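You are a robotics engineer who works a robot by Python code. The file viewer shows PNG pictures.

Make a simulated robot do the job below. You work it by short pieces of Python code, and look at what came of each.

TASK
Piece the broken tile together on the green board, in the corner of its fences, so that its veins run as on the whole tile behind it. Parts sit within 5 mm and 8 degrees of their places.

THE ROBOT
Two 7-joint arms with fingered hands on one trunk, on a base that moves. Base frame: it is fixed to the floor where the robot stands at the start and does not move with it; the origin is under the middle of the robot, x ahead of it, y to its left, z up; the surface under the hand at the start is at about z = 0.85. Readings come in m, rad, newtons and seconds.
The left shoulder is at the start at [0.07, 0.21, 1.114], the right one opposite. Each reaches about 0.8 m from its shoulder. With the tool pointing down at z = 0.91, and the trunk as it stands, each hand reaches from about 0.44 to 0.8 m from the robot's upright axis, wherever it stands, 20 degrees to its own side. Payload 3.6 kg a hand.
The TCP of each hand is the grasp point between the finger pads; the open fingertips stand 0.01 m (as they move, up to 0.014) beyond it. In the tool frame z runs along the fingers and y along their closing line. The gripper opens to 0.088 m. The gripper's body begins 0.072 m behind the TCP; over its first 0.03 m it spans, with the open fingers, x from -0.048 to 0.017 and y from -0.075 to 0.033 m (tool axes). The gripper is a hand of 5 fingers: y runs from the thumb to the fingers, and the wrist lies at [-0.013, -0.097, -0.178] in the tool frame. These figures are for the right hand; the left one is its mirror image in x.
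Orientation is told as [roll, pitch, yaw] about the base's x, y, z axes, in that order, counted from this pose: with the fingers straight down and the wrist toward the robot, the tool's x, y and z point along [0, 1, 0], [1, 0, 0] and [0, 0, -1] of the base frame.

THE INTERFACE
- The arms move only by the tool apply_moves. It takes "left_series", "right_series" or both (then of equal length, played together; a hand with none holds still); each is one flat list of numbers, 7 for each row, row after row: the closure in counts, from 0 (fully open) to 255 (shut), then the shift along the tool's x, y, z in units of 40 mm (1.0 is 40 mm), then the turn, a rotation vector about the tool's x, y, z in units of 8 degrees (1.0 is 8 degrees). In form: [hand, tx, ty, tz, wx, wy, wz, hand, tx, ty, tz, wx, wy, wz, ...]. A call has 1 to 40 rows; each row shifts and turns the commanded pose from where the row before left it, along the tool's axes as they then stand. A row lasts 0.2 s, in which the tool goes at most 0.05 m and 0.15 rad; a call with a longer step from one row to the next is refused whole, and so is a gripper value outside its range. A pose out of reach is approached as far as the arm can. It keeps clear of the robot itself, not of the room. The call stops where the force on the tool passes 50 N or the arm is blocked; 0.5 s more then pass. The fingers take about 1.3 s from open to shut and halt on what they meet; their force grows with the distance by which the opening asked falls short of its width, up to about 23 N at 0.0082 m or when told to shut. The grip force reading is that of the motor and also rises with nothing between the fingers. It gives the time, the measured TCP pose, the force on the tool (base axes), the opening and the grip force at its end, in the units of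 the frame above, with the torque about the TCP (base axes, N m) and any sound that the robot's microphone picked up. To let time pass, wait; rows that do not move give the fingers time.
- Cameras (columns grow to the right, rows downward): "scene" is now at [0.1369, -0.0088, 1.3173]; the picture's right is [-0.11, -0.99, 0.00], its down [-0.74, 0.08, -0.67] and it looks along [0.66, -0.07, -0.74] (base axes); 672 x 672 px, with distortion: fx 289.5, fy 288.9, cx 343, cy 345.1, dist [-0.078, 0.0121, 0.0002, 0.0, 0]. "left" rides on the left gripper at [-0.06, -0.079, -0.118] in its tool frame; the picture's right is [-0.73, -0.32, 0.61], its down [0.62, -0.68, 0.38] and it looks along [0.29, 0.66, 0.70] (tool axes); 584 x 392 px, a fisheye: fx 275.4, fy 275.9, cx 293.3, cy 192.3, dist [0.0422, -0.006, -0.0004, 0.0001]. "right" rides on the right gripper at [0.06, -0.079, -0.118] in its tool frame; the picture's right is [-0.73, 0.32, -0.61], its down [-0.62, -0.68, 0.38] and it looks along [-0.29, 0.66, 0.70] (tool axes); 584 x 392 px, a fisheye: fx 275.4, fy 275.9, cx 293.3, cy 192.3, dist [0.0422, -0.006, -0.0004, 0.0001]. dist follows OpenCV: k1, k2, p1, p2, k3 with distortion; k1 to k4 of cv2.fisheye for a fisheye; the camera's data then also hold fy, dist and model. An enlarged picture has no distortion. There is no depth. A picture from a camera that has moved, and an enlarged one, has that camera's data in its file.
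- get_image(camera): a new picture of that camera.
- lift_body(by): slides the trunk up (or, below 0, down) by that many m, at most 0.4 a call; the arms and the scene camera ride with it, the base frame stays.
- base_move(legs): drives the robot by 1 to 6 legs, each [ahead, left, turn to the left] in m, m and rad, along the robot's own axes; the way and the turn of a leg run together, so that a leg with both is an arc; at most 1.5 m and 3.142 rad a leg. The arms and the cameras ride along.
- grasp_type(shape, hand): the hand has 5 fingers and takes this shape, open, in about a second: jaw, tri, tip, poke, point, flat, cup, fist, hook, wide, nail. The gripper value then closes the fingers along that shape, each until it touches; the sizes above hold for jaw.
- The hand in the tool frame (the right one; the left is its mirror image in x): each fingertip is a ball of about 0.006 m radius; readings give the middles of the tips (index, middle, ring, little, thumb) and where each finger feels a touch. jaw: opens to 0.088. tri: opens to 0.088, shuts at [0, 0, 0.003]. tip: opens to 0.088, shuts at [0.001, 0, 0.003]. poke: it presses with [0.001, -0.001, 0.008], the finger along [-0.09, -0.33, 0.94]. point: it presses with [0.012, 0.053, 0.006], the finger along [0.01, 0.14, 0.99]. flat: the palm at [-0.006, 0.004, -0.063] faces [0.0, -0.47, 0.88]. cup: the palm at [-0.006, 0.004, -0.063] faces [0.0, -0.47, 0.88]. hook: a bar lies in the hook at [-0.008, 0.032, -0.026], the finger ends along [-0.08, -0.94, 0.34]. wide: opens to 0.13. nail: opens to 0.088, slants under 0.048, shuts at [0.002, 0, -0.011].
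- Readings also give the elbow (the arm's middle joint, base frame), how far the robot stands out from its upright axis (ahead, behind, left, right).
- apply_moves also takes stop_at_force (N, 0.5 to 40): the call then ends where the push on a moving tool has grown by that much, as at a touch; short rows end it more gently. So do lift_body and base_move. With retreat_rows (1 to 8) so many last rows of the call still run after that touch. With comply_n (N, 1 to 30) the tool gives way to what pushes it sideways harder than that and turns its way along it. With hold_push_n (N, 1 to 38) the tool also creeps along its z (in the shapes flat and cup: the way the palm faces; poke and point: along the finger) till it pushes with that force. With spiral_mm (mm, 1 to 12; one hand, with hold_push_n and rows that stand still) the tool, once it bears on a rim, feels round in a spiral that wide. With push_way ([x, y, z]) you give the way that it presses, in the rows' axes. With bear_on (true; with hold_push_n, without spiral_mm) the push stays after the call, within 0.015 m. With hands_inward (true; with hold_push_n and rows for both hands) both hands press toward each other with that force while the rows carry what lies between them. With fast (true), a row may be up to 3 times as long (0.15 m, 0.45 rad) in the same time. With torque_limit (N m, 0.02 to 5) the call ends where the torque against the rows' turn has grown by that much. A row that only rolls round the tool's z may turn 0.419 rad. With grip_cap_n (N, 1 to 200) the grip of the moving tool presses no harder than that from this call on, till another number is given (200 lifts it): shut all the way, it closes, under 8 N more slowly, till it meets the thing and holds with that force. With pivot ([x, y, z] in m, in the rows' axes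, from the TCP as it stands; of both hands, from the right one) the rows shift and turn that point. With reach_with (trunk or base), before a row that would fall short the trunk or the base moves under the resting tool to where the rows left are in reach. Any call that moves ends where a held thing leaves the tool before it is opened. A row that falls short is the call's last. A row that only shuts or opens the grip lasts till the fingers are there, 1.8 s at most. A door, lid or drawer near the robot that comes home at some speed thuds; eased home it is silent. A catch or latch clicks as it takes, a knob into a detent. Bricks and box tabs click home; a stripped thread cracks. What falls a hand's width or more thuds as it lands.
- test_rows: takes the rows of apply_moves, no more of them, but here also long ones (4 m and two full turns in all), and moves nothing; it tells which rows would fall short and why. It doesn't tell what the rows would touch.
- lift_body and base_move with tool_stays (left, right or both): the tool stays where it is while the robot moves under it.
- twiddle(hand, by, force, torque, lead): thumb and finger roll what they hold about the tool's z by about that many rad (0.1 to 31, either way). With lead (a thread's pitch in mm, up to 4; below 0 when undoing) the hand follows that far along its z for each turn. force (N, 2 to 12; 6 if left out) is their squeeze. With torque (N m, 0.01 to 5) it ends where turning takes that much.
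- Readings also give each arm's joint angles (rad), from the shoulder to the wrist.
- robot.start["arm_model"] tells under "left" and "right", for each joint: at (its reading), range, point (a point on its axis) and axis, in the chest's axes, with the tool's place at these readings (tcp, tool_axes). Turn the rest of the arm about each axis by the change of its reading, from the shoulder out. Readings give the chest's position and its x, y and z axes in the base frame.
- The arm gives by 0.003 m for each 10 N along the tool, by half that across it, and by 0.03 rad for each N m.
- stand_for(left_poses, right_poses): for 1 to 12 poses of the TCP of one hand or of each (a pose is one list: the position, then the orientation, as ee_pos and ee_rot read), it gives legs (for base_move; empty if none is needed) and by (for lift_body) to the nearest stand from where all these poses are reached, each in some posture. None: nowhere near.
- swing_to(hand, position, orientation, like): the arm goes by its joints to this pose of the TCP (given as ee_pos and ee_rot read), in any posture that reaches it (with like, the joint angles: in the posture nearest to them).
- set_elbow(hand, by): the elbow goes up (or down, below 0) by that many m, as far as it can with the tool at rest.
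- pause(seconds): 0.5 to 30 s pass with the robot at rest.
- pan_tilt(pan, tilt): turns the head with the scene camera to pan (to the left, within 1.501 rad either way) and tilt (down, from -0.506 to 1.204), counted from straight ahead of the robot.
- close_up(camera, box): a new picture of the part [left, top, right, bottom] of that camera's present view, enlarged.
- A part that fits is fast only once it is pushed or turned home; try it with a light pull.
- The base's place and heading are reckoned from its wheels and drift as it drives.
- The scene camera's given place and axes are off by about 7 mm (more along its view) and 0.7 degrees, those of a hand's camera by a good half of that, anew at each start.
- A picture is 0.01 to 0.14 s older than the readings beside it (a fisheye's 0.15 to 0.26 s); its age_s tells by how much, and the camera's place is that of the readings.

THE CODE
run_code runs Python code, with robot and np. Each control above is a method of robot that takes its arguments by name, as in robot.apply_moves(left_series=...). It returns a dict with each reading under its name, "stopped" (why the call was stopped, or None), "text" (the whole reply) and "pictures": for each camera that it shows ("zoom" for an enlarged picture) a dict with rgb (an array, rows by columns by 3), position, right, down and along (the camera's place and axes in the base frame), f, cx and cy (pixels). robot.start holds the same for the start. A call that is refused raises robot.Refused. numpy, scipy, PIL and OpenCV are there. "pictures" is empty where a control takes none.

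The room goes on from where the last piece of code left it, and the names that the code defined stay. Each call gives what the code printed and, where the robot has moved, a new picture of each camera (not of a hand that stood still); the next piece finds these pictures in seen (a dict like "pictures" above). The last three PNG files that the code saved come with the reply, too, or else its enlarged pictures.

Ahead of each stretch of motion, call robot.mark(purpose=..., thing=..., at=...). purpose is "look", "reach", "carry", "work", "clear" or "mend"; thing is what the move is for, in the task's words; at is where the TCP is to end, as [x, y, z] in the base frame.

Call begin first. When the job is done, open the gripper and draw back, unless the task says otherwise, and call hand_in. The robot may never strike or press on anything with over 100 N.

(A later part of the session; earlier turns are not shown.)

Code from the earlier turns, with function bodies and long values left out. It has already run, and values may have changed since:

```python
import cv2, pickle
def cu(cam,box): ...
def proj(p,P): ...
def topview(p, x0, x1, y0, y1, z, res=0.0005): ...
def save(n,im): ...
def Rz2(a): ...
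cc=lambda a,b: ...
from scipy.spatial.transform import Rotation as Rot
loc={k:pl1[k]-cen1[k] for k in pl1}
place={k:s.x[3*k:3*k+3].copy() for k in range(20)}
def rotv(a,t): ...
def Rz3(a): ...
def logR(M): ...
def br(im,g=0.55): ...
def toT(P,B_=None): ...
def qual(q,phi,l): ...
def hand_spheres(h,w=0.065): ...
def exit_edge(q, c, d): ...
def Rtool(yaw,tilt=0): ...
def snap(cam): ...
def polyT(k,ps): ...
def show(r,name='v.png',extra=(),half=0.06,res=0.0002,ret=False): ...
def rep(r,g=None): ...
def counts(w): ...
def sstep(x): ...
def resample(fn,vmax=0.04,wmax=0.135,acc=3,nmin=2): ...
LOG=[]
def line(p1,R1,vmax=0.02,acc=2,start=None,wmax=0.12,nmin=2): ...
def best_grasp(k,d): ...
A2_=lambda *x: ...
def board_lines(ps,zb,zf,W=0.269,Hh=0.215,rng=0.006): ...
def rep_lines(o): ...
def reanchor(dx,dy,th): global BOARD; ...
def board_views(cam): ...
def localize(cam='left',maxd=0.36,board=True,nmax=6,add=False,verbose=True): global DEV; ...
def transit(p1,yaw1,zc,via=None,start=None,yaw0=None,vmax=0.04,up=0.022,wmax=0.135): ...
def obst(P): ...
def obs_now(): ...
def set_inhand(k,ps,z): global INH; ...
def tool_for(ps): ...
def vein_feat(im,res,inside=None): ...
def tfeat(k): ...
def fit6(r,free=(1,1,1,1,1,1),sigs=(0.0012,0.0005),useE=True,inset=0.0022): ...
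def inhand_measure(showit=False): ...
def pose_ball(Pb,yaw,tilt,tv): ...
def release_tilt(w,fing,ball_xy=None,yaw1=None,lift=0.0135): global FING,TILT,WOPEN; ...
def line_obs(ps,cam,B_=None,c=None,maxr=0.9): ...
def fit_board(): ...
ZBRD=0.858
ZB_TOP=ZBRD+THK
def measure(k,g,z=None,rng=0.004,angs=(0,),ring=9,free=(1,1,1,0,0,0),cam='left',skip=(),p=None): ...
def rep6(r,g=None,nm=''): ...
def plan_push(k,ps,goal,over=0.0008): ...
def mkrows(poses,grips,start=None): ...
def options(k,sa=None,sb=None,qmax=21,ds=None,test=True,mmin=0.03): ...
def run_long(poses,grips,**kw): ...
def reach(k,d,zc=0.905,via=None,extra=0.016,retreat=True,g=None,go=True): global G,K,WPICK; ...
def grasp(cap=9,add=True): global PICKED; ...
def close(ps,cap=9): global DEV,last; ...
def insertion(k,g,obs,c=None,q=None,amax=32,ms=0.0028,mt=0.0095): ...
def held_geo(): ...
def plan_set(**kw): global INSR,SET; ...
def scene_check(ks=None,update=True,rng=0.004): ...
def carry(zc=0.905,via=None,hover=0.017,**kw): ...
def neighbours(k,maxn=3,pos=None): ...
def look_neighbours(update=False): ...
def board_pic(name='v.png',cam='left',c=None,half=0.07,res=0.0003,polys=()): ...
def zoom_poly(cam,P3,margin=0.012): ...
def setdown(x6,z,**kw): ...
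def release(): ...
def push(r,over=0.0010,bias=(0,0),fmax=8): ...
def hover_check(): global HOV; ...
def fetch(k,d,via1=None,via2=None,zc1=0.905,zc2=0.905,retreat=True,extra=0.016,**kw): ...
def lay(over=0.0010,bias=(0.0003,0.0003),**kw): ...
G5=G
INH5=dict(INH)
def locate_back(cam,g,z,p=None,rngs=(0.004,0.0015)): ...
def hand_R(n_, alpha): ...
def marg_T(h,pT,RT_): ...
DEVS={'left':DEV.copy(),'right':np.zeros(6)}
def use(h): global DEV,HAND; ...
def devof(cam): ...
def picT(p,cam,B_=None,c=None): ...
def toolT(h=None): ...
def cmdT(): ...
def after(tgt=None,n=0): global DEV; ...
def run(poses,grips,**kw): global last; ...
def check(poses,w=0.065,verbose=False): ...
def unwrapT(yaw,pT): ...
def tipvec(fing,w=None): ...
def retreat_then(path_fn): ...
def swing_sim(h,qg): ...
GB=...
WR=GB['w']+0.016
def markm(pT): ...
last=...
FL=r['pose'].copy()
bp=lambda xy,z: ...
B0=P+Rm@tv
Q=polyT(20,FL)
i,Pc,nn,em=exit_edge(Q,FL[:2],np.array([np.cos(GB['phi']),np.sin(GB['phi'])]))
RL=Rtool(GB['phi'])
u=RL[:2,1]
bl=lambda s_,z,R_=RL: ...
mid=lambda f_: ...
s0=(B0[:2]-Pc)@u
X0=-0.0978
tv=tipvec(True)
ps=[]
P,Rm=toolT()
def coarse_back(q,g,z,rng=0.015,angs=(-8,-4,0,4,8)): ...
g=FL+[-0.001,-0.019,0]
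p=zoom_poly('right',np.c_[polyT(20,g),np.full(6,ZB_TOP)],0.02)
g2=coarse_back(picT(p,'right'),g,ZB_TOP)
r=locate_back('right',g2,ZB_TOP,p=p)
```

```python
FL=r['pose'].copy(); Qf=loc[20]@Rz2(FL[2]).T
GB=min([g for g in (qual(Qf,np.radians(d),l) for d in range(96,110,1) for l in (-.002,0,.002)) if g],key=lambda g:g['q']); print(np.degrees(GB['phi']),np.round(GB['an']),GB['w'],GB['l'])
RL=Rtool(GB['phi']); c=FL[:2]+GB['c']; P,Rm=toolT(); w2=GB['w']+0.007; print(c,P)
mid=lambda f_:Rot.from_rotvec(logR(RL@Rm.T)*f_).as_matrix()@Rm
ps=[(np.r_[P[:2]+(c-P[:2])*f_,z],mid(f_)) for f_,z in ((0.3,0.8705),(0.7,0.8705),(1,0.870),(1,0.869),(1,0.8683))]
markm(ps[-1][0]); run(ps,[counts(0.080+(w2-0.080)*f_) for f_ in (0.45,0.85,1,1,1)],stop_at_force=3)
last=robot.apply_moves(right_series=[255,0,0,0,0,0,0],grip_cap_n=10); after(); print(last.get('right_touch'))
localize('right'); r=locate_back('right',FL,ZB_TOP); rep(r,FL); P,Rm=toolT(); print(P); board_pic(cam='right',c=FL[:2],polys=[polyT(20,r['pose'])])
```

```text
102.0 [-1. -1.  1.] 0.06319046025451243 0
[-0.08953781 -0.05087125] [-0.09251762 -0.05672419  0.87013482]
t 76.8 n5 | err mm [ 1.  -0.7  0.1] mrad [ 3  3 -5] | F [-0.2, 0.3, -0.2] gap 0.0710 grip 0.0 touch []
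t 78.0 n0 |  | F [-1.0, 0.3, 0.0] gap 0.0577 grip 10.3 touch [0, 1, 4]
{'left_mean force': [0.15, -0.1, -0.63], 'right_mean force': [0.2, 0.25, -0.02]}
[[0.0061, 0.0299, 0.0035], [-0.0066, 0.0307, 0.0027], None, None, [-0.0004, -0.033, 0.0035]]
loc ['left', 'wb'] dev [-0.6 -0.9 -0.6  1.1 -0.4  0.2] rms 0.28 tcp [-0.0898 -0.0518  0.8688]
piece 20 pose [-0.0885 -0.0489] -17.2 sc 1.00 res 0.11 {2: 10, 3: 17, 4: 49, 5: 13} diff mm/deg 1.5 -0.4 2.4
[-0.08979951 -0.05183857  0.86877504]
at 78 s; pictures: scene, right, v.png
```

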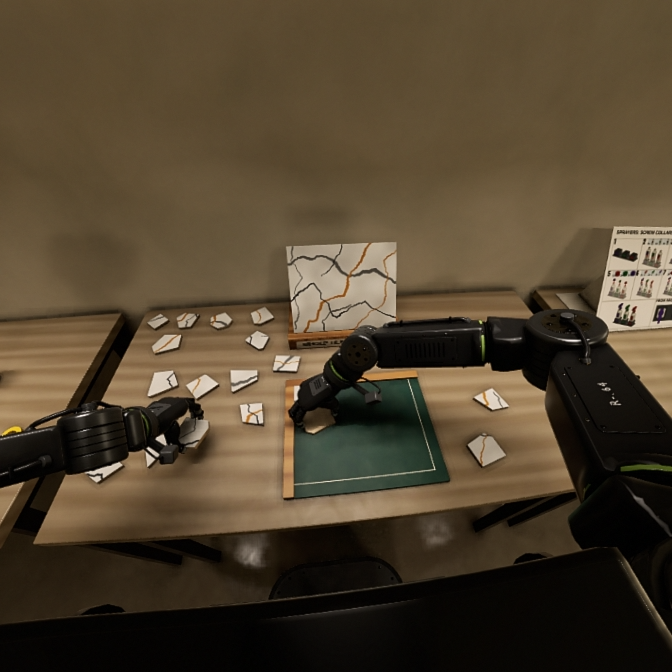

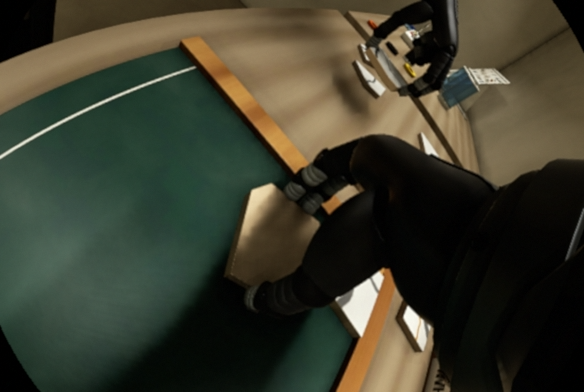

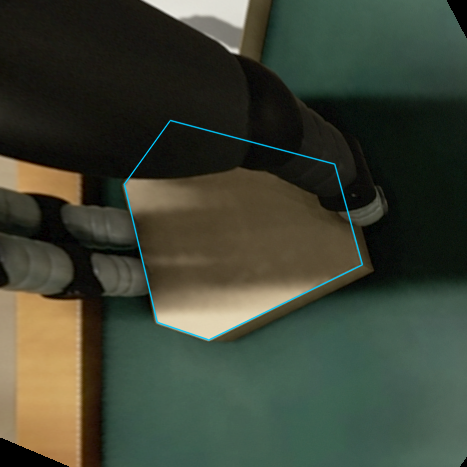

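```python
P,Rm=toolT(); Rp=Rz3(r['pose'][2])@np.diag([1,-1,-1.]); Op=np.r_[r['pose'][:2],ZBRD]
RH_piece=(Rm.T@(Op-P),Rm.T@Rp)      # white face's middle and axes in the right tool frame
GL=best_grasp(15,-115); print(np.round(GL['an']),GL['w'],GL['l'],GL['c'])
def receiver_pose(Op,Rp,back=0.0,depth=0.0002):
    # left tool for the usual grasp on a shard at (Op,Rp); tips' middles a little below the white face
    Rl=Rz3(-place[15][2]); R_=Rp@Rl@Rtool(GL['phi']); p_=Op+Rp@(Rl@np.r_[GL['c'],back-depth]); return p_,R_
def path_to(p1,R1,start=None,lift=0.03,vmax=0.035,wmax=0.13,a=0.15):
    p0,Rm0=toolT() if start is None else start; w=logR(R1@Rm0.T)
    def fn(s):
        u=sstep((s-a)/(1-a)); l=lift*(1-(1-min(s/0.3,1))**2)
        return p0+[0,0,l]+(p1-p0-[0,0,lift])*u,Rot.from_rotvec(w*u).as_matrix()@Rm0
    return resample(fn,vmax,wmax)
res_=[]
for Pp in ([-.06,-.22,1.0],[-.02,-.22,1.0],[-.10,-.22,1.0],[-.06,-.2,1.03]):
  for az in (70,85,100):
    for a in (-10,10,30):
        n_=np.array([np.cos(np.radians(az)),np.sin(np.radians(az)),0]); RR=hand_R(n_,np.radians(a)); Pp=np.array(Pp)
        pl_,Rl_=receiver_pose(Pp+RR@RH_piece[0],RR@RH_piece[1]); m1=marg_T('right',Pp,RR); m2=marg_T('left',pl_,Rl_)
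        low=min((p_+hand_spheres(h)[:,:3]@R_.T)[:,2].__sub__(hand_spheres(h)[:,3]).min() for h,p_,R_ in (('right',Pp,RR),('left',pl_,Rl_)))
        res_.append((min(max(m1[:2]),max(m2[:2])),Pp,az,a,np.round(m1[:2],2),np.round(m2[:2],2),round(low,3),np.round(Rl_[:,1],2)))
for x in sorted(res_,key=lambda x:-x[0])[:12]: print(*x[1:])
save('v.png',np.zeros((8,8,3),np.uint8))
```

```text
[ -2. -14.  14.] 0.06296563006733545 -0.001 [-0.00260684 -0.00322418]
[-0.02 -0.22  1.  ] 85 -10 [0.6 0.6] [0.71 0.74] 0.94 [ 0.32 -0.03 -0.95]
[-0.06 -0.22  1.  ] 100 -10 [0.4  0.61] [0.58 0.38] 0.94 [ 0.31  0.05 -0.95]
[-0.02 -0.22  1.  ] 100 -10 [0.39 0.6 ] [0.53 0.57] 0.94 [ 0.31  0.05 -0.95]
[-0.02 -0.22  1.  ] 85 10 [0.53 0.53] [0.52 0.63] 0.91 [ 0.62 -0.06 -0.78]
[-0.02 -0.22  1.  ] 70 10 [0.53 0.53] [0.52 0.71] 0.91 [ 0.59 -0.21 -0.78]
[-0.06 -0.22  1.  ] 100 10 [0.51 0.53] [0.55 0.01] 0.91 [ 0.62  0.11 -0.78]
[-0.02 -0.22  1.  ] 100 10 [0.51 0.52] [0.57 0.1 ] 0.91 [ 0.62  0.11 -0.78]
[-0.06 -0.22  1.  ] 85 10 [0.54 0.54] [0.49 0.37] 0.91 [ 0.62 -0.06 -0.78]
[-0.06 -0.2   1.03] 100 -10 [0.39 0.49] [0.52 0.44] 0.97 [ 0.31  0.05 -0.95]
[-0.06 -0.22  1.  ] 85 -10 [0.47 0.47] [0.39 0.75] 0.94 [ 0.32 -0.03 -0.95]
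[-0.1  -0.22  1.  ] 100 -10 [0.36 0.53] [0.46 0.26] 0.94 [ 0.31  0.05 -0.95]
[-0.1  -0.22  1.  ] 85 10 [0.45 0.45] [0.53 0.22] 0.91 [ 0.62 -0.06 -0.78]
at 78 s; pictures: v.png
```

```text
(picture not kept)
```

```python
PH=np.array([-0.04,-0.22,0.968]); RR=hand_R(np.array([0,1.,0]),np.radians(-8))
path=path_to(PH,RR,lift=0.06,a=0.2)
low=[((p_+hand_spheres('right')[:,:3]@R_.T)[:,2]-hand_spheres('right')[:,3]).min() for p_,R_ in path]; print(np.round(low,3))
if check(path,verbose=True):
    markm(PH); run_long(path,255); print(last['right_joint angles'],last.get('right_touch'))
    save('v.png',br(cu('scene',[300,270,460,430])['rgb'],.7))
```

```text
[0.867 0.888 0.917 0.919 0.919 0.919 0.92  0.921 0.922 0.924 0.926 0.928
 0.931 0.934 0.931 0.926 0.919 0.915 0.911 0.909 0.909 0.909]
check n=22 clear 129 mm reach ok
t 80.3 n22 STOP stopped in row 9 (right hand): the held thing left the tool; the comma| err mm [-37.3 125.6 -27. ] mrad [ -782 -1105  1096] | F [0.1, 0.6, 0.0] gap 0.0213 grip 0.0 touch []
[1.274, 0.757, -1.6, 1.712, 2.206, -0.771, -0.764] None
at 81 s; pictures: scene, right, v.png
```

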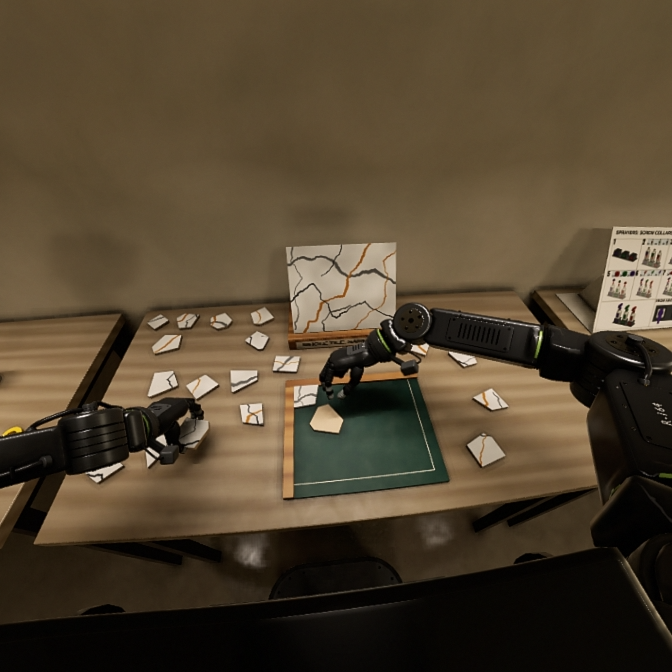

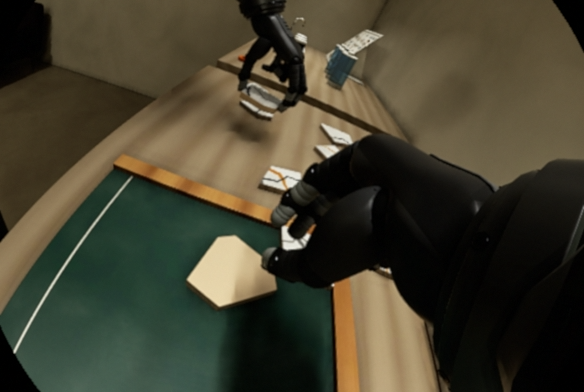

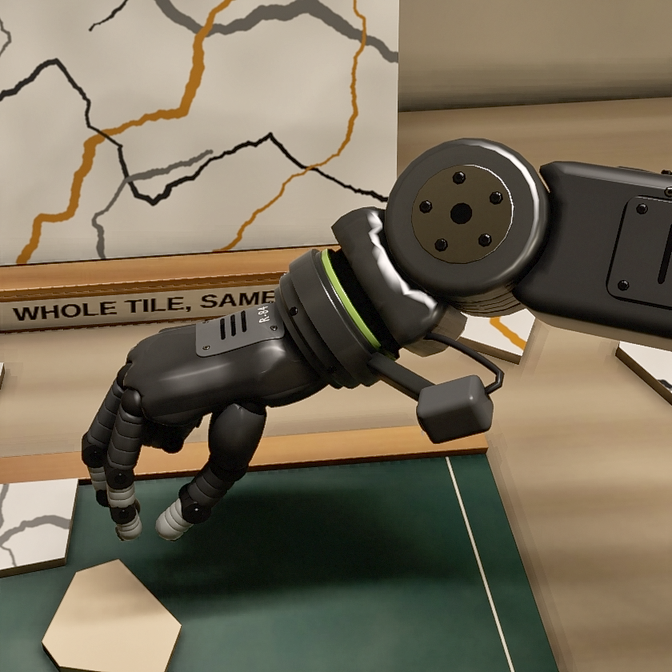

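```python
for l in LOG:
    d=l[2]
    for h in ('left','right'):
        if d[h+'_gripper_force']>5 and (h=='right' or d['time_s']<56): print(d['time_s'],h,d[h+'_finger_gap'],np.array(d[h+'_fingertips'])[[0,1,4]].tolist(),[x for x in d[h+'_touch'] if x],d[h+'_ee_pos'][2])
print(LOG[-3][2]['right_fingertips'],LOG[-3][2]['right_ee_pos'])
snap('scene'); scene_check()
localize('right')
g=np.array([-0.087,-0.068,0]); p=zoom_poly('right',np.c_[polyT(20,g),np.full(6,ZB_TOP)],0.025)
ps_=cu('scene',[280,370,380,470]); g2=coarse_back(picT(ps_,'scene'),g,ZB_TOP,angs=range(-180,180,4)); r=locate_back('scene',g2,ZB_TOP,p=ps_); rep(r); FL=r['pose'].copy()
r=locate_back('right',FL,ZB_TOP); rep(r,FL); save('v.png',br(r['p']['rgb'],.7))
Qf=loc[20]@Rz2(FL[2]).T
for d in range(-30,151,5):
    g=min([g for g in (qual(Qf,np.radians(d),l) for l in np.arange(-.008,.0081,.002)) if g],key=lambda g:g['q'])
    if g['q']<17: print(d,'q%d w%.1f l%d'%(g['q'],g['w']*1000,g['l']*1000),np.round(g['an']),'tile dir %d'%((-(d-np.degrees(FL[2]))+np.degrees(place[15][2])+180)%360-180))
```

```text
14.5 left 0.0477 [[-0.0081, 0.0312, 0.0026], [0.0071, 0.0316, 0.0029], [-0.0006, -0.0296, 0.0024]] [[-0.0067, 0.0261, 0.0029], [0.0081, 0.0286, 0.0029], [0.0003, -0.0246, 0.0014]] 0.8622
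18.9 left 0.0476 [[-0.0067, 0.0312, 0.0041], [0.0071, 0.0316, 0.0029], [0.0006, -0.0291, 0.0034]] [[-0.007, 0.027, 0.0028], [0.008, 0.0276, 0.0035], [-0.0002, -0.0256, 0.003]] 0.8829
20.5 left 0.0476 [[-0.0067, 0.0312, 0.0041], [0.0071, 0.0316, 0.0029], [0.0006, -0.0291, 0.0034]] [[-0.0068, 0.0271, 0.0032], [0.0085, 0.0288, 0.0047], [0.0002, -0.0256, 0.0033]] 0.868
36.2 left 0.0555 [[-0.0076, 0.0359, 0.0021], [0.0066, 0.0366, 0.0026], [-0.0001, -0.0335, 0.0014]] [[-0.0069, 0.0314, 0.0035], [0.0047, 0.0349, 0.0026], [0.0007, -0.0299, 0.0019]] 0.8838
37.9 left 0.0555 [[-0.0076, 0.0359, 0.0021], [0.0066, 0.0366, 0.0026], [-0.0001, -0.0335, 0.0014]] [[-0.007, 0.0321, 0.0027], [0.0057, 0.0352, 0.0039], [0.0015, -0.0298, 0.0025]] 0.8675
55.0 left 0.0545 [[-0.0072, 0.0327, 0.0023], [0.0078, 0.0345, 0.0029], [-0.0009, -0.033, 0.0034]] [[-0.0067, 0.0287, 0.0028], [0.0087, 0.0307, 0.0034], [0.0002, -0.0286, 0.0034]] 0.8865
78.0 right 0.0577 [[0.0068, 0.0343, 0.003], [-0.0069, 0.035, 0.0025], [-0.0002, -0.0371, 0.0015]] [[0.0061, 0.0299, 0.0035], [-0.0066, 0.0307, 0.0027], [-0.0004, -0.033, 0.0035]] 0.87
[[0.0068, 0.0413, 0.0033], [-0.0071, 0.0417, 0.0028], [-0.0208, -0.0069, -0.0467], [-0.0312, -0.0068, -0.0514], [-0.0008, -0.0424, 0.0027]] [0.4464, -0.0288, 0.8701]
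scene: 11:(-0.2 -0.1 0.0)
loc [14, 'top', 'left', 'wb'] dev [-1.6  0.   1.   0.2 -1.6 -0.2] rms 0.19 tcp [-0.0789 -0.0937  0.9398]
piece 20 pose [-0.0926 -0.0699] -57.1 sc 1.00 res 0.08 {0: 37, 1: 26, 2: 50, 3: 17, 4: 61, 5: 36} 
piece 20 pose [-0.0923 -0.07  ] -57.1 sc 1.00 res 0.15 {0: 27, 1: 15, 2: 36, 3: 17, 4: 61, 5: 36} diff mm/deg 0.3 -0.1 -0.0
0 q16 w62.5 l2 [ 14.   9. -14.] tile dir -114
50 q15 w65.7 l0 [14. 14. 15.] tile dir -164
55 q10 w64.3 l0 [ 9.  9. 10.] tile dir -169
60 q5 w63.4 l0 [4. 4. 5.] tile dir -174
65 q1 w63.2 l0 [-1. -1.  0.] tile dir -179
70 q6 w63.5 l0 [-6. -6. -5.] tile dir 175
75 q11 w64.5 l0 [-11. -11. -10.] tile dir 170
80 q16 w66.0 l0 [-16. -16. -15.] tile dir 165
110 q16 w62.6 l2 [11.  9. 15.] tile dir 135
115 q11 w61.3 l0 [ 6.  6. 10.] tile dir 130
120 q8 w60.4 l-4 [1. 1. 5.] tile dir 125
125 q15 w60.2 l-6 [-2. -4.  0.] tile dir 120
at 81 s; pictures: v.png
```

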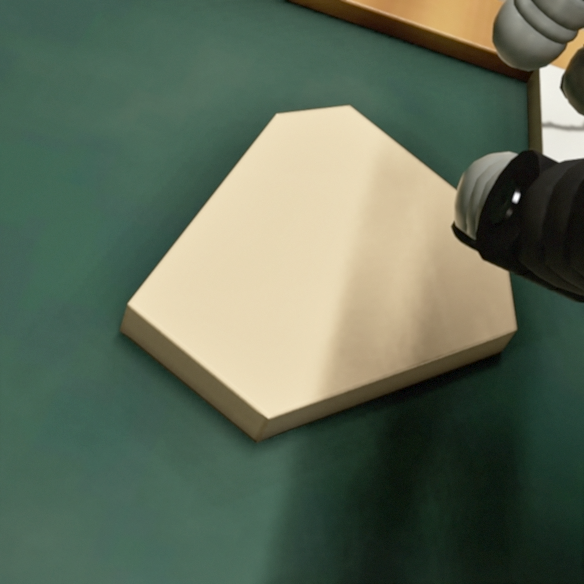

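```python
FL=r['pose'].copy(); GB=qual(loc[20]@Rz2(FL[2]).T,np.radians(64.5),0); c=FL[:2]+GB['c']; RL=Rtool(GB['phi'],np.radians(-1.0)); WR=GB['w']+0.012
ps=line(np.r_[c,0.886],RL,vmax=0.018,wmax=0.12); markm(np.r_[c,0.868])
if check(ps):
    run(ps,counts(WR)); localize('right'); r=locate_back('right',FL,ZB_TOP); rep(r,FL); FL=r['pose'].copy()
    GB=qual(loc[20]@Rz2(FL[2]).T,np.radians(64.5),0); c=FL[:2]+GB['c']; P,Rm=toolT(); print('corr',(c-P[:2])*1000)
    run([(np.r_[c,z],RL) for z in (0.882,0.877,0.8735,0.871,0.8695,0.8685,0.8675,0.8665,0.8655)],counts(WR),stop_at_force=3); print(last['right_ee_pos'],last.get('right_touch'),last['right_fingertips'])
    last=robot.apply_moves(right_series=[counts(WR),0,0,0,0,0,0,255,0,0,0,0,0,0],grip_cap_n=8,hold_push_n=4); after(); print(last['right_ee_pos'],last.get('right_touch'),last['right_fingertips'])
    localize('right'); r=locate_back('right',FL,ZB_TOP); rep(r,FL); print(toolT()[0]); board_pic(cam='right',c=FL[:2],polys=[polyT(20,r['pose'])])
```

```text
t 82.6 n6 | err mm [ 0.8  1.2 -1.2] mrad [2 2 0] | F [0.2, 0.1, -0.1] gap 0.0767 grip 0.0 touch []
loc [14, 'top', 'left', 'wb'] dev [-0.4 -0.2 -1.1  4.2 -1.1 -0.1] rms 0.43 tcp [-0.0937 -0.0707  0.8854]
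piece 20 pose [-0.0926 -0.0697] -57.2 sc 1.00 res 0.44 {1: 9, 2: 21, 3: 17, 4: 61, 5: 17} diff mm/deg -0.4 0.3 -0.1
corr [ 0.01029872 -1.13320728]
t 84.7 n9 | err mm [ 0.2 -1.1  3.3] mrad [-3  2  0] | F [-0.1, -0.3, 1.9] gap 0.0766 grip 0.0 touch [1]
[0.4394, -0.0493, 0.8666] [None, [-0.01, 0.0443, 0.0105], None, None, None] [[0.0072, 0.043, 0.0041], [-0.007, 0.0423, 0.0038], [-0.0211, -0.0056, -0.0456], [-0.0303, -0.0064, -0.0517], [-0.0006, -0.0437, 0.0028]]
t 85.8 n0 |  | F [-0.8, 0.2, 3.5] gap 0.0627 grip 0.0 touch [1, 4]
{'left_mean force': [0.16, 0.35, -0.81], 'right_mean force': [-0.1, -0.28, 3.77]}
[0.4392, -0.0489, 0.8663] [None, [-0.0096, 0.0364, 0.0105], None, None, [0.0025, -0.0429, 0.0078]] [[0.0074, 0.0366, 0.0039], [-0.0067, 0.0378, 0.004], [-0.0211, -0.0056, -0.0456], [-0.0303, -0.0064, -0.0517], [0.0005, -0.04, 0.0023]]
loc [14, 9, 'top', 'left', 'wb'] dev [-0.8  0.1  1.9  0.4 -0.6  0. ] rms 0.18 tcp [-0.0934 -0.0717  0.8667]
piece 20 pose [-0.0924 -0.0699] -57.1 sc 1.00 res 0.19 {2: 19, 3: 17, 4: 61, 5: 13} diff mm/deg 0.3 -0.3 0.1
[-0.09344349 -0.07174538  0.86668826]
at 86 s; pictures: scene, right, v.png
```

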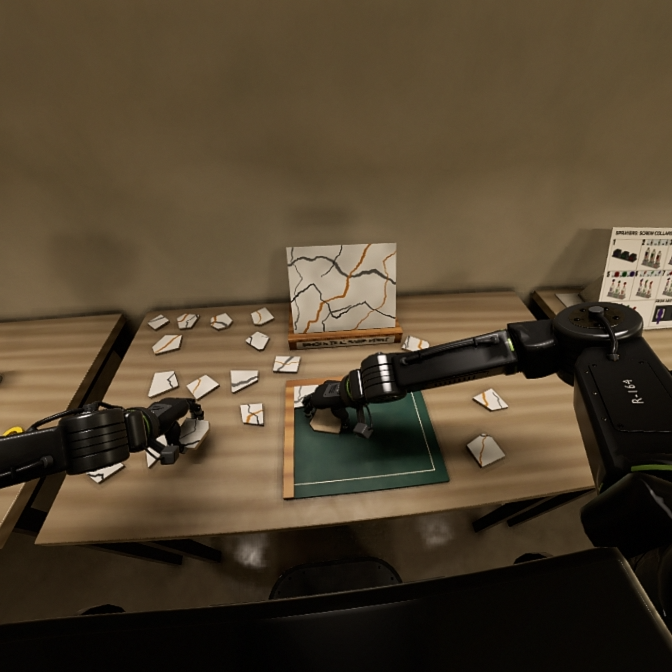

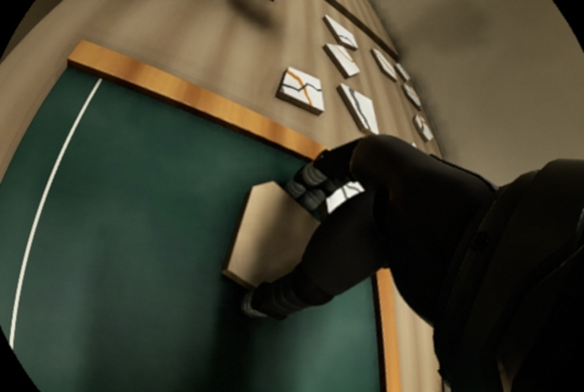

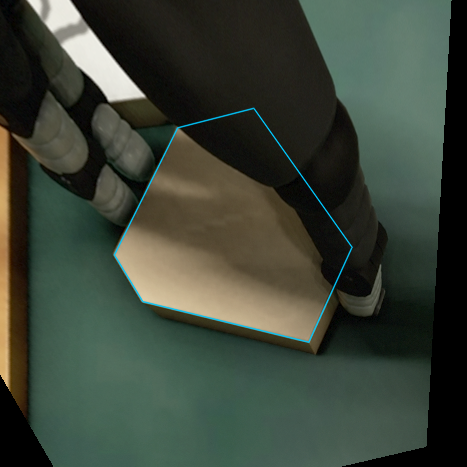

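```python
last=robot.apply_moves(right_series=[255,0,0,0,0,0,0]*3,grip_cap_n=9,hold_push_n=3); after(); print(last['right_ee_pos'],last.get('right_touch'),last['right_fingertips'])
if last['right_gripper_force']>6:
    localize('right'); r=locate_back('right',FL,ZB_TOP); rep(r,FL)
    P,Rm=toolT(); Rp=Rz3(r['pose'][2])@np.diag([1,-1,-1.]); Op=np.r_[r['pose'][:2],ZBRD]; RH_piece=(Rm.T@(Op-P),Rm.T@Rp); print(RH_piece[0])
    markm(PH); run([(P+[0,0,z],Rm) for z in (0.002,0.007,0.014,0.020)],255); print(last.get('right_touch'),last['right_fingertips'])
    save('v.png',br(cu('right',[190,140,390,340])['rgb'],.7))
```

```text
t 87.0 n0 |  | F [0.5, 0.3, 2.9] gap 0.0565 grip 9.3 touch [0, 1, 4]
{'left_mean force': [-0.11, -0.09, -0.37], 'right_mean force': [0.17, 0.1, 3.29]}
[0.4378, -0.0491, 0.867] [[0.0065, 0.0303, 0.0029], [-0.0079, 0.0309, 0.0043], None, None, [0.0014, -0.0352, 0.0047]] [[0.0073, 0.0339, 0.0024], [-0.0076, 0.0332, 0.0032], [-0.0199, -0.0064, -0.0509], [-0.0304, -0.0075, -0.056], [-0.0004, -0.0371, 0.0012]]
loc [14, 9, 'top', 'left', 'wb'] dev [-1.  -0.3 -0.2  1.4 -0.1  0.6] rms 0.21 tcp [-0.0935 -0.0718  0.8667]
piece 20 pose [-0.0919 -0.069 ] -56.7 sc 1.00 res 0.15 {2: 16, 3: 17, 4: 61, 5: 13} diff mm/deg 0.8 0.7 0.5
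[-0.00025138  0.00313625  0.0086904 ]
t 88.4 n4 | err mm [ 1.1 -1.2 -0.3] mrad [ 1  0 -2] | F [0.5, 0.3, -0.9] gap 0.0566 grip 8.9 touch [0, 1, 4]
[[0.0063, 0.0295, 0.0038], [-0.007, 0.03, 0.0034], None, None, [0.0003, -0.0327, 0.0019]] [[0.0073, 0.0339, 0.0024], [-0.0076, 0.0332, 0.0032], [-0.021, -0.0039, -0.0532], [-0.0301, -0.0057, -0.0592], [-0.0004, -0.0371, 0.0012]]
at 88 s; pictures: scene, right, v.png
```

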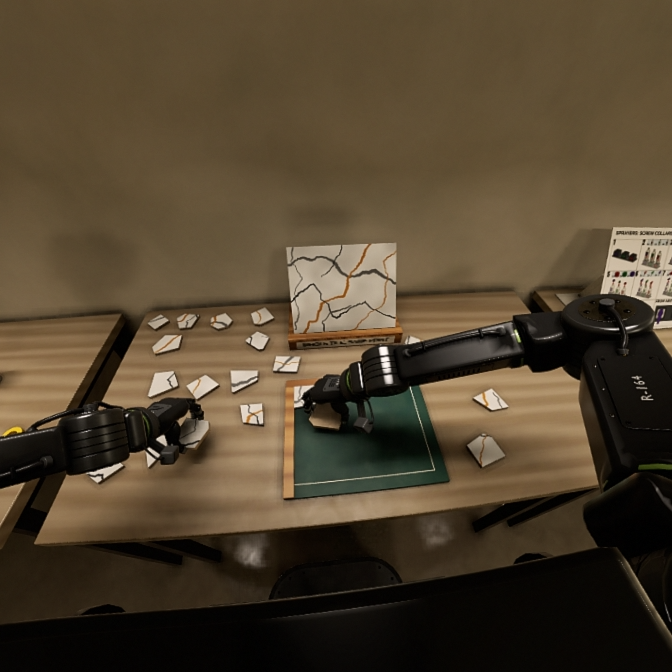

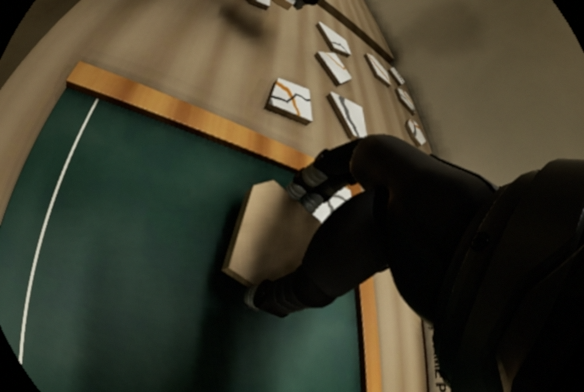

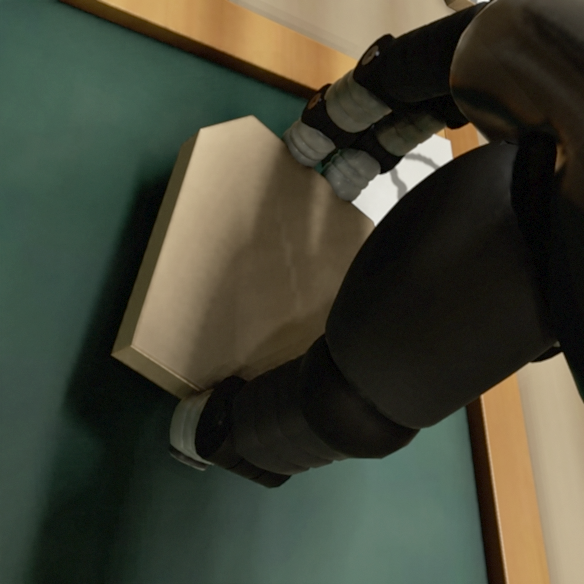

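```python
path=path_to(PH,RR,lift=0.04,a=0.12,vmax=0.025,wmax=0.11)
if check(path,verbose=True):
    markm(PH); run_long(path,255); print(last['right_joint angles'],last.get('right_touch'))
    save('v.png',br(cu('right',[190,140,390,340])['rgb'],.7))
```

```text
check n=22 clear 129 mm reach ok
t 93.9 n22 | err mm [-0.4  0.8 -0.3] mrad [ 2 -6  0] | F [0.4, -0.5, -0.9] gap 0.0566 grip 8.7 touch [0, 1, 4]
[0.15, 0.986, -0.559, 1.824, 2.667, -0.408, -0.127] [[0.0066, 0.0291, 0.0025], [-0.0068, 0.0303, 0.0032], None, None, [-0.0003, -0.0329, 0.0026]]
at 94 s; pictures: scene, right, v.png
```

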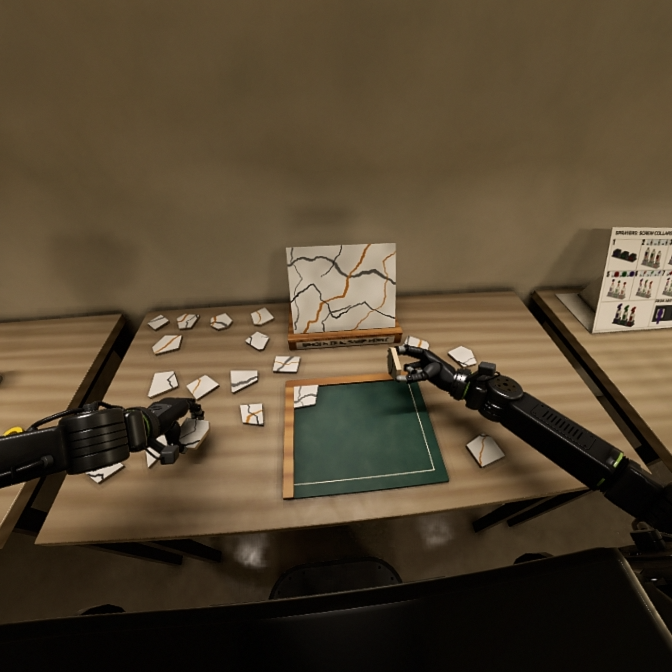

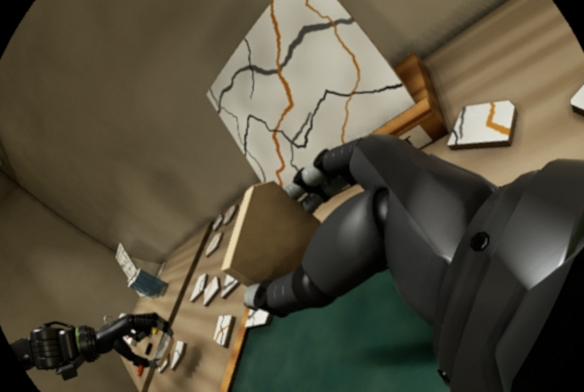

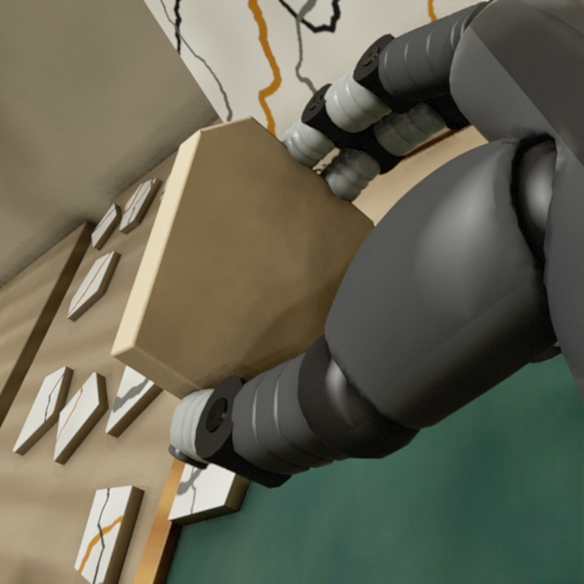

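```python
print('right elbow',toT(last['right_elbow']))
use('left'); K=5; G=G5; INH=dict(INH5); snap('left'); DEV=np.zeros(6); localize(); scene_check()
ZBALL=ZBRD+0.0083
if carry(0.915):
    ok=hover_check(); print(ok); board_pic(polys=obs_now())
```

```text
right elbow [-0.39801981 -0.52345426  1.0342    ]
loc [14, 13, 9, 'left'] dev [-1.2  1.5  0.3 -1.4 -0.8 -1.6] rms 0.24 tcp [-0.1255  0.1909  0.9187]
scene: 11:(-0.1 -0.2 0.0)
set-down 20 mm towards -170 deg, 5 off normal, thumb pushes
t 97.1 n9 | err mm [ 0.5 -1.2 -1.4] mrad [-1 -5 -6] | F [0.0, -0.3, -1.0] gap 0.0548 grip 9.2 touch [0, 1, 4]
loc [10, 'top', 'left', 'wr', 'wb'] dev [-0.5 -0.3 -0.5 -0.9 -1.9 -1.6] rms 0.44 tcp [-0.1025 -0.0309  0.8848]
held #5 [-102.2  -30.3] 42.7 ncc 1.00 dz -0.3 edges [0, 1, 2, 3] diff mm/deg 0.5 0.1 -0.1
tilt [-0.4 -0.1]
neighbours vs record: 11:(0.1 0.3 -0.0)
True
at 97 s; pictures: scene, left, v.png
```

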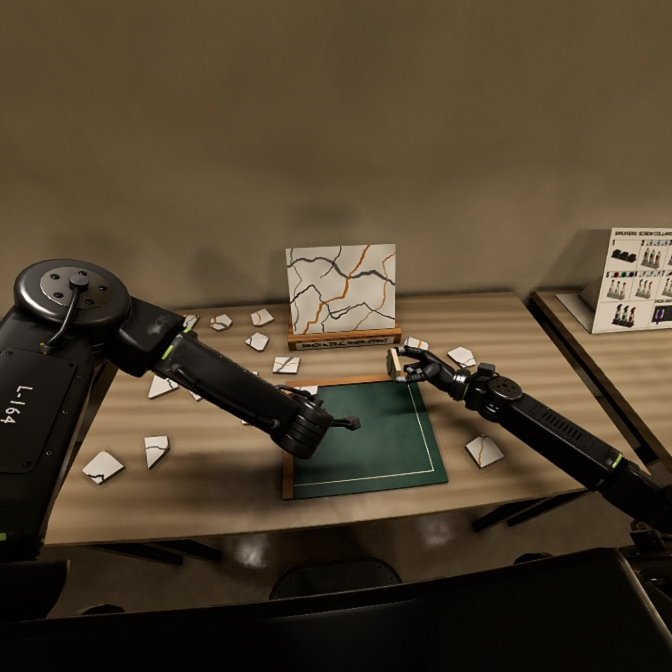

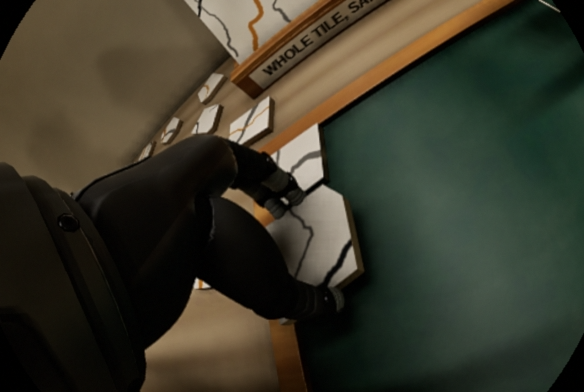

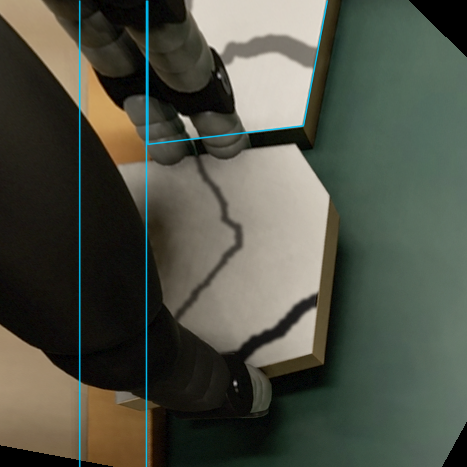

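```python
print(lay(over=0.0005,bias=(0,0.0005)))
```

```text
set-down 19 mm towards -170 deg, 5 off normal, thumb pushes
correction [0.  0.9] z 0.8686
t 98.6 n6 | err mm [-0.6 -0.4  1.4] mrad [1 5 2] | F [-1.0, 0.5, -0.8] gap 0.0548 grip 9.0 touch [0, 1, 4]
loc [10, 'top', 'left', 'wr', 'wb'] dev [-0.9 -0.4  1.  -1.  -1.4 -0.4] rms 0.34 tcp [-0.1021 -0.0292  0.8699]
t 100.7 n5 | err mm [-1.2  0.4 -0.4] mrad [ 1  0 -4] | F [-0.1, 0.7, 0.0] gap 0.0662 grip 0.0 touch []
loc ['top', 'left', 'wr'] dev [ 0.8  0.2 -0.  -1.8  2.5 -1.8] rms 1.16 tcp [-0.1049 -0.0298  0.8745]
released #5 [-103.5  -28.7] 43.6 ncc 1.00 dz 0.0 edges [0, 1, 2, 3, 4] diff mm/deg -1.3 0.7 0.5
dz 0.9  ball z 7.1  other tip clear 14.1
push 20.3 mm, 6 deg off the edge normal, corner 22.2 mm, gap 4.9, side shift -0.8, yaw change 0.0
t 102.9 n8 | err mm [-0.  -0.1  1.3] mrad [1 0 2] | F [-1.9, -0.7, -0.1] gap 0.0667 grip 0.1 touch [4]
loc [14, 'top', 'left'] dev [ 0.4 -0.3 -0.   0.1  0.1  1.6] rms 1.02 tcp [-0.0796 -0.0252  0.877 ]
pushed #5 [-83.3 -26.5] 43.1 ncc 1.00 dz 0.0 edges [0, 1, 2, 4] diff mm/deg 0.2 -0.5 -0.0
tip gap [0.3] ball z [9.] [None, None, None, None, [-0.0002, -0.035, 0.003]]
neighbours vs record: 11:(0.8 -0.1 0.0)
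errors 5:(0.2 -0.5 -0.0) 11:(0.7 -0.3 0.0)
True
at 103 s; pictures: scene, left, v.png
```

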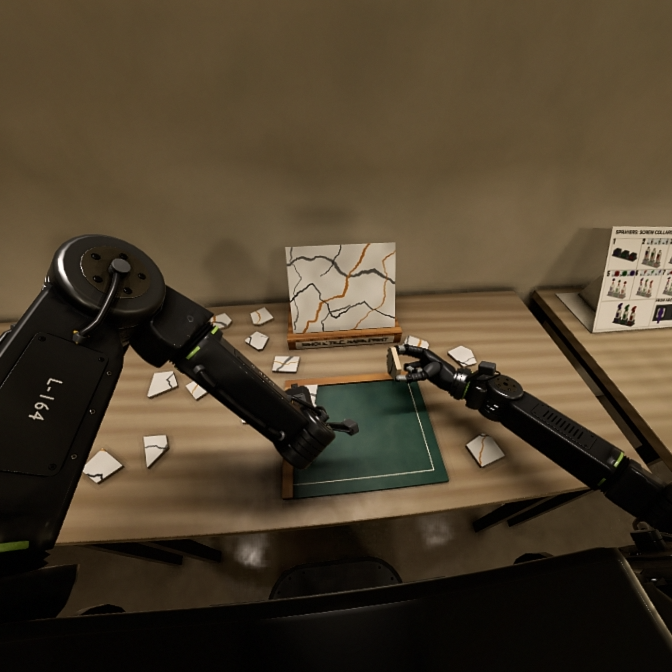

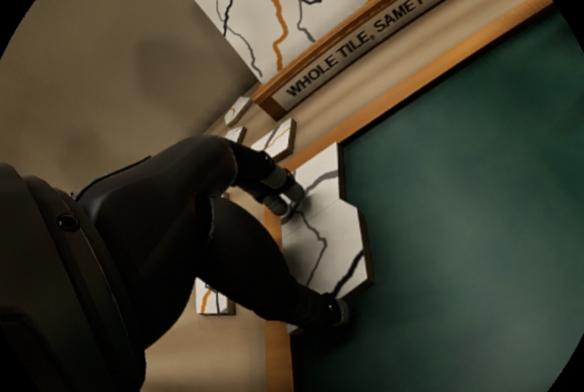

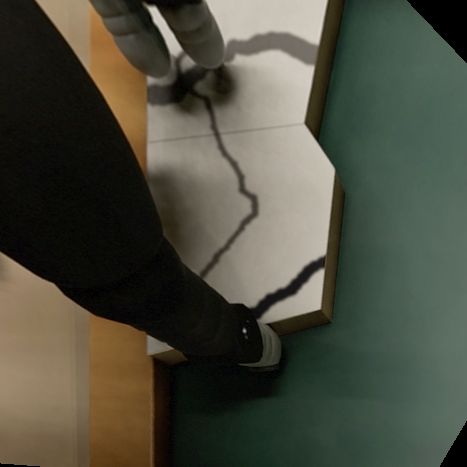

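```python
snap('right'); DEVS['right']=np.zeros(6); Pr,Rr=toolT('right'); Op=Pr+Rr@RH_piece[0]; Rp=Rr@RH_piece[1]; print(Op,np.round(Rp,2))
WL=GL['w']+0.018
p1,R1=receiver_pose(Op,Rp,0.04); print(p1,np.round(R1,2))
def fn(s_):
    p0,Rm0=s_; w=logR(R1@Rm0.T); c=np.array([(p0[0]+p1[0])/2,p1[1]+0.09,p1[2]+0.01])
    def f(s):
        u=sstep(s); return (1-u)**2*p0+2*u*(1-u)*c+u*u*p1,Rot.from_rotvec(w*sstep(s/0.9)).as_matrix()@Rm0
    return resample(f,0.035,0.13)
path=retreat_then(fn)
low=[((p_+hand_spheres('left')[:,:3]@R_.T)[:,2]-hand_spheres('left')[:,3]).min() for p_,R_ in path]; print(np.round(low,3))
SR=Pr+hand_spheres('right')[:,:3]@Rr.T; rr_=hand_spheres('right')[:,3]
def hh(p_,R_,w=WL):
    sp=hand_spheres('left',w); return (np.linalg.norm((p_+sp[:,:3]@R_.T)[:,None]-SR[None],axis=-1)-sp[:,3:4]-rr_[None]).min()
print(np.round([hh(*x) for x in path],3),'at grasp',hh(*receiver_pose(Op,Rp)))
check(path+line(*receiver_pose(Op,Rp),start=path[-1]),verbose=True); save('v.png',np.zeros((8,8,3),np.uint8))
```

```text
[-0.03693875 -0.21180336  0.96741884] [[-0.63 -0.78 -0.01]
 [-0.   -0.01  1.  ]
 [-0.78  0.63  0.  ]]
[-0.03512393 -0.17197188  0.96404387] [[-0.95  0.32  0.01]
 [-0.01  0.01 -1.  ]
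 [-0.32 -0.95 -0.  ]]
[0.861 0.862 0.865 0.873 0.883 0.886 0.892 0.902 0.906 0.908 0.911 0.913
 0.914 0.916 0.917 0.918 0.919 0.919 0.918 0.915 0.913 0.911 0.91 ]
[0.111 0.113 0.114 0.115 0.117 0.116 0.116 0.118 0.123 0.131 0.136 0.125
 0.115 0.106 0.098 0.09  0.084 0.077 0.072 0.066 0.06  0.048 0.042] at grasp 0.021552870939868102
check n=27 clear 134 mm reach ok
at 103 s; pictures: scene, v.png
```

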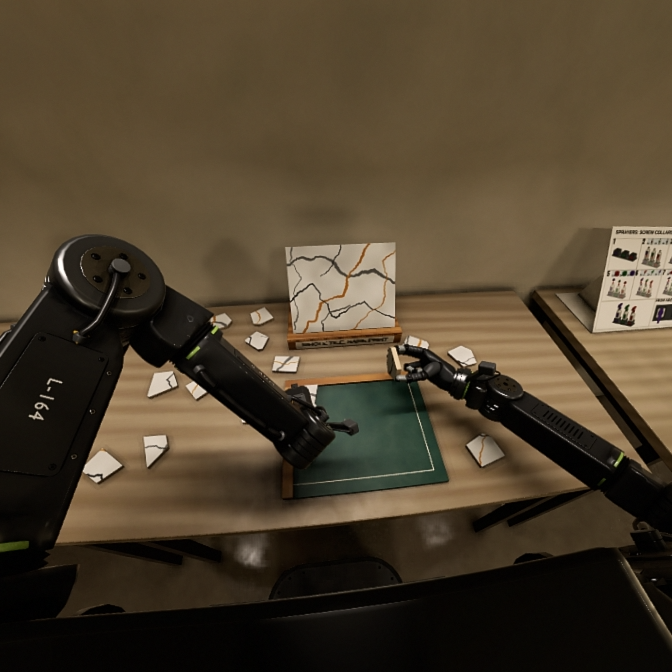

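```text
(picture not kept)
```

```python
markm(p1); g0=counts(WOPEN); run_long(path,[g0 if i<6 else counts(WL) for i in range(len(path))]); print(last['left_joint angles'],last.get('right_touch'))
VX=None
_picT=picT
def picT(p,cam,B_=None,c=None):
    q=_picT(p,cam,B_,c)
    if VX is not None:
        O_,R_=VX; q['position']=R_.T@(q['position']-O_)
        for a in ('right','down','along'): q[a]=R_.T@q[a]
    return q
def measure_air(k,Op,Rp,cam='left'):
    global VX
    for it in range(2):
        VX=(Op,Rp)
        try:
            r=measure(k,np.zeros(3),0.0,0.008 if it==0 else 0.002,angs=(-6,-3,0,3,6) if it==0 else (0,),free=(1,1,1,1,1,1),cam=cam); x=r['x6']; print(np.round(x*[1000,1000,57.3,1000,57.3,57.3],1),'ncc %.2f'%r['ncc'],list(r['E']))
            if it: show(r,res=.0003)
        finally: VX=None
        Op=Op+Rp@np.array([x[0],x[1],x[3]]); Rp=Rp@Rot.from_rotvec([x[5],-x[4],0]).as_matrix()@Rz3(x[2])
    return Op,Rp
Op2,Rp2=measure_air(15,Op,Rp); print(Op2-Op); scene_check()
```

```text
t 108.0 n23 | err mm [ 2.4 -1.  -0.3] mrad [-3 -6  3] | F [-0.7, -0.2, -0.1] gap 0.0809 grip 0.0 touch []
[1.33, 0.494, -1.778, 1.763, 1.269, -0.335, 2.761] [[0.0074, 0.0305, 0.0025], [-0.0086, 0.0301, 0.0025], None, None, [-0.0006, -0.0323, 0.0016]]
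[ 17.9  -5.   -0.7  -4.4 -17.8 -13.7] ncc 0.24 []
[-22.4 -25.8  71.4  32.6  -7.   -3.4] ncc 0.31 []
[ 0.01189652  0.03875374 -0.01877759]
scene: 11:(0.3 -0.1 0.2) 5:(-0.0 -0.3 0.0)
at 108 s; pictures: scene, left, v.png
```

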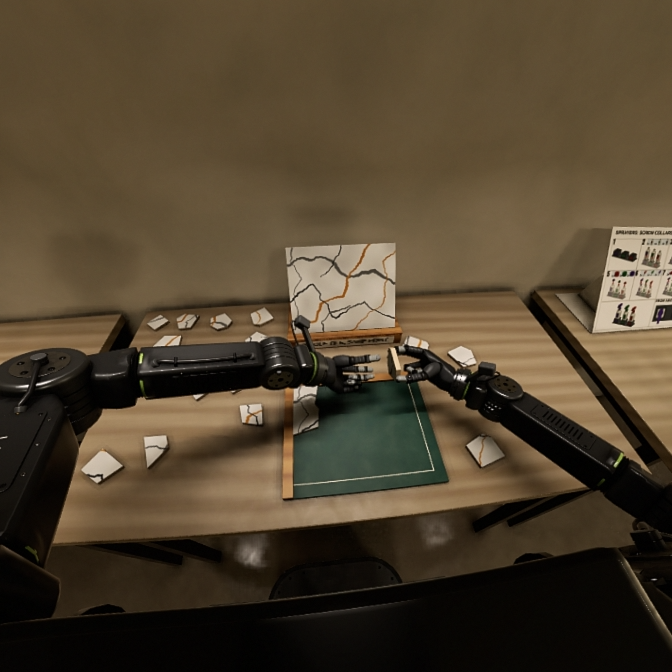

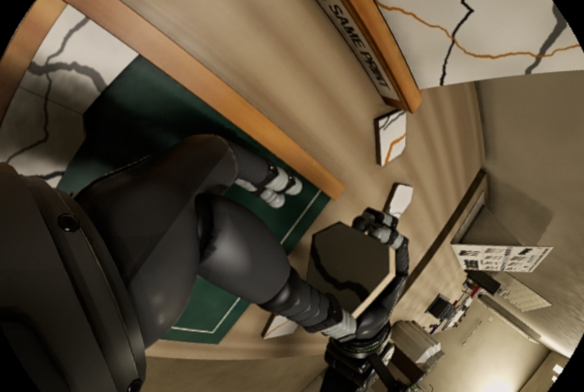

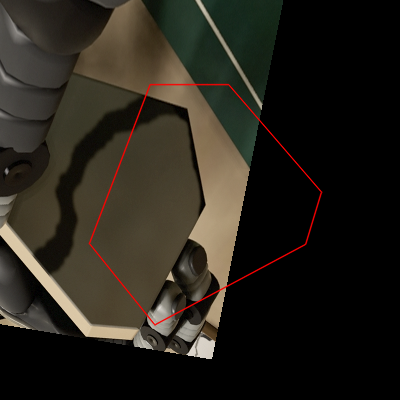

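```python
zh=cu('left',[290,205,410,325]); q=picT(zh,'left'); im=br(zh['rgb'],.55).copy()
P3=Op+np.c_[loc[15],np.zeros(6)]@Rp.T; uv=proj(q,P3); print(np.round(uv))
for i,u_ in enumerate(uv): cv2.circle(im,tuple(int(round(x)) for x in u_),4,(255,0,0),1); cv2.putText(im,str(i),(int(u_[0])+6,int(u_[1])-6),0,.5,(255,255,0))
save('v.png',cv2.resize(im,None,fx=1.5,fy=1.5,interpolation=cv2.INTER_CUBIC))
```

```text
[[191. 586.]
 [443. 308.]
 [435. 184.]
 [206.  62.]
 [ 89. 117.]
 [ 48. 436.]]
at 108 s; pictures: v.png
```

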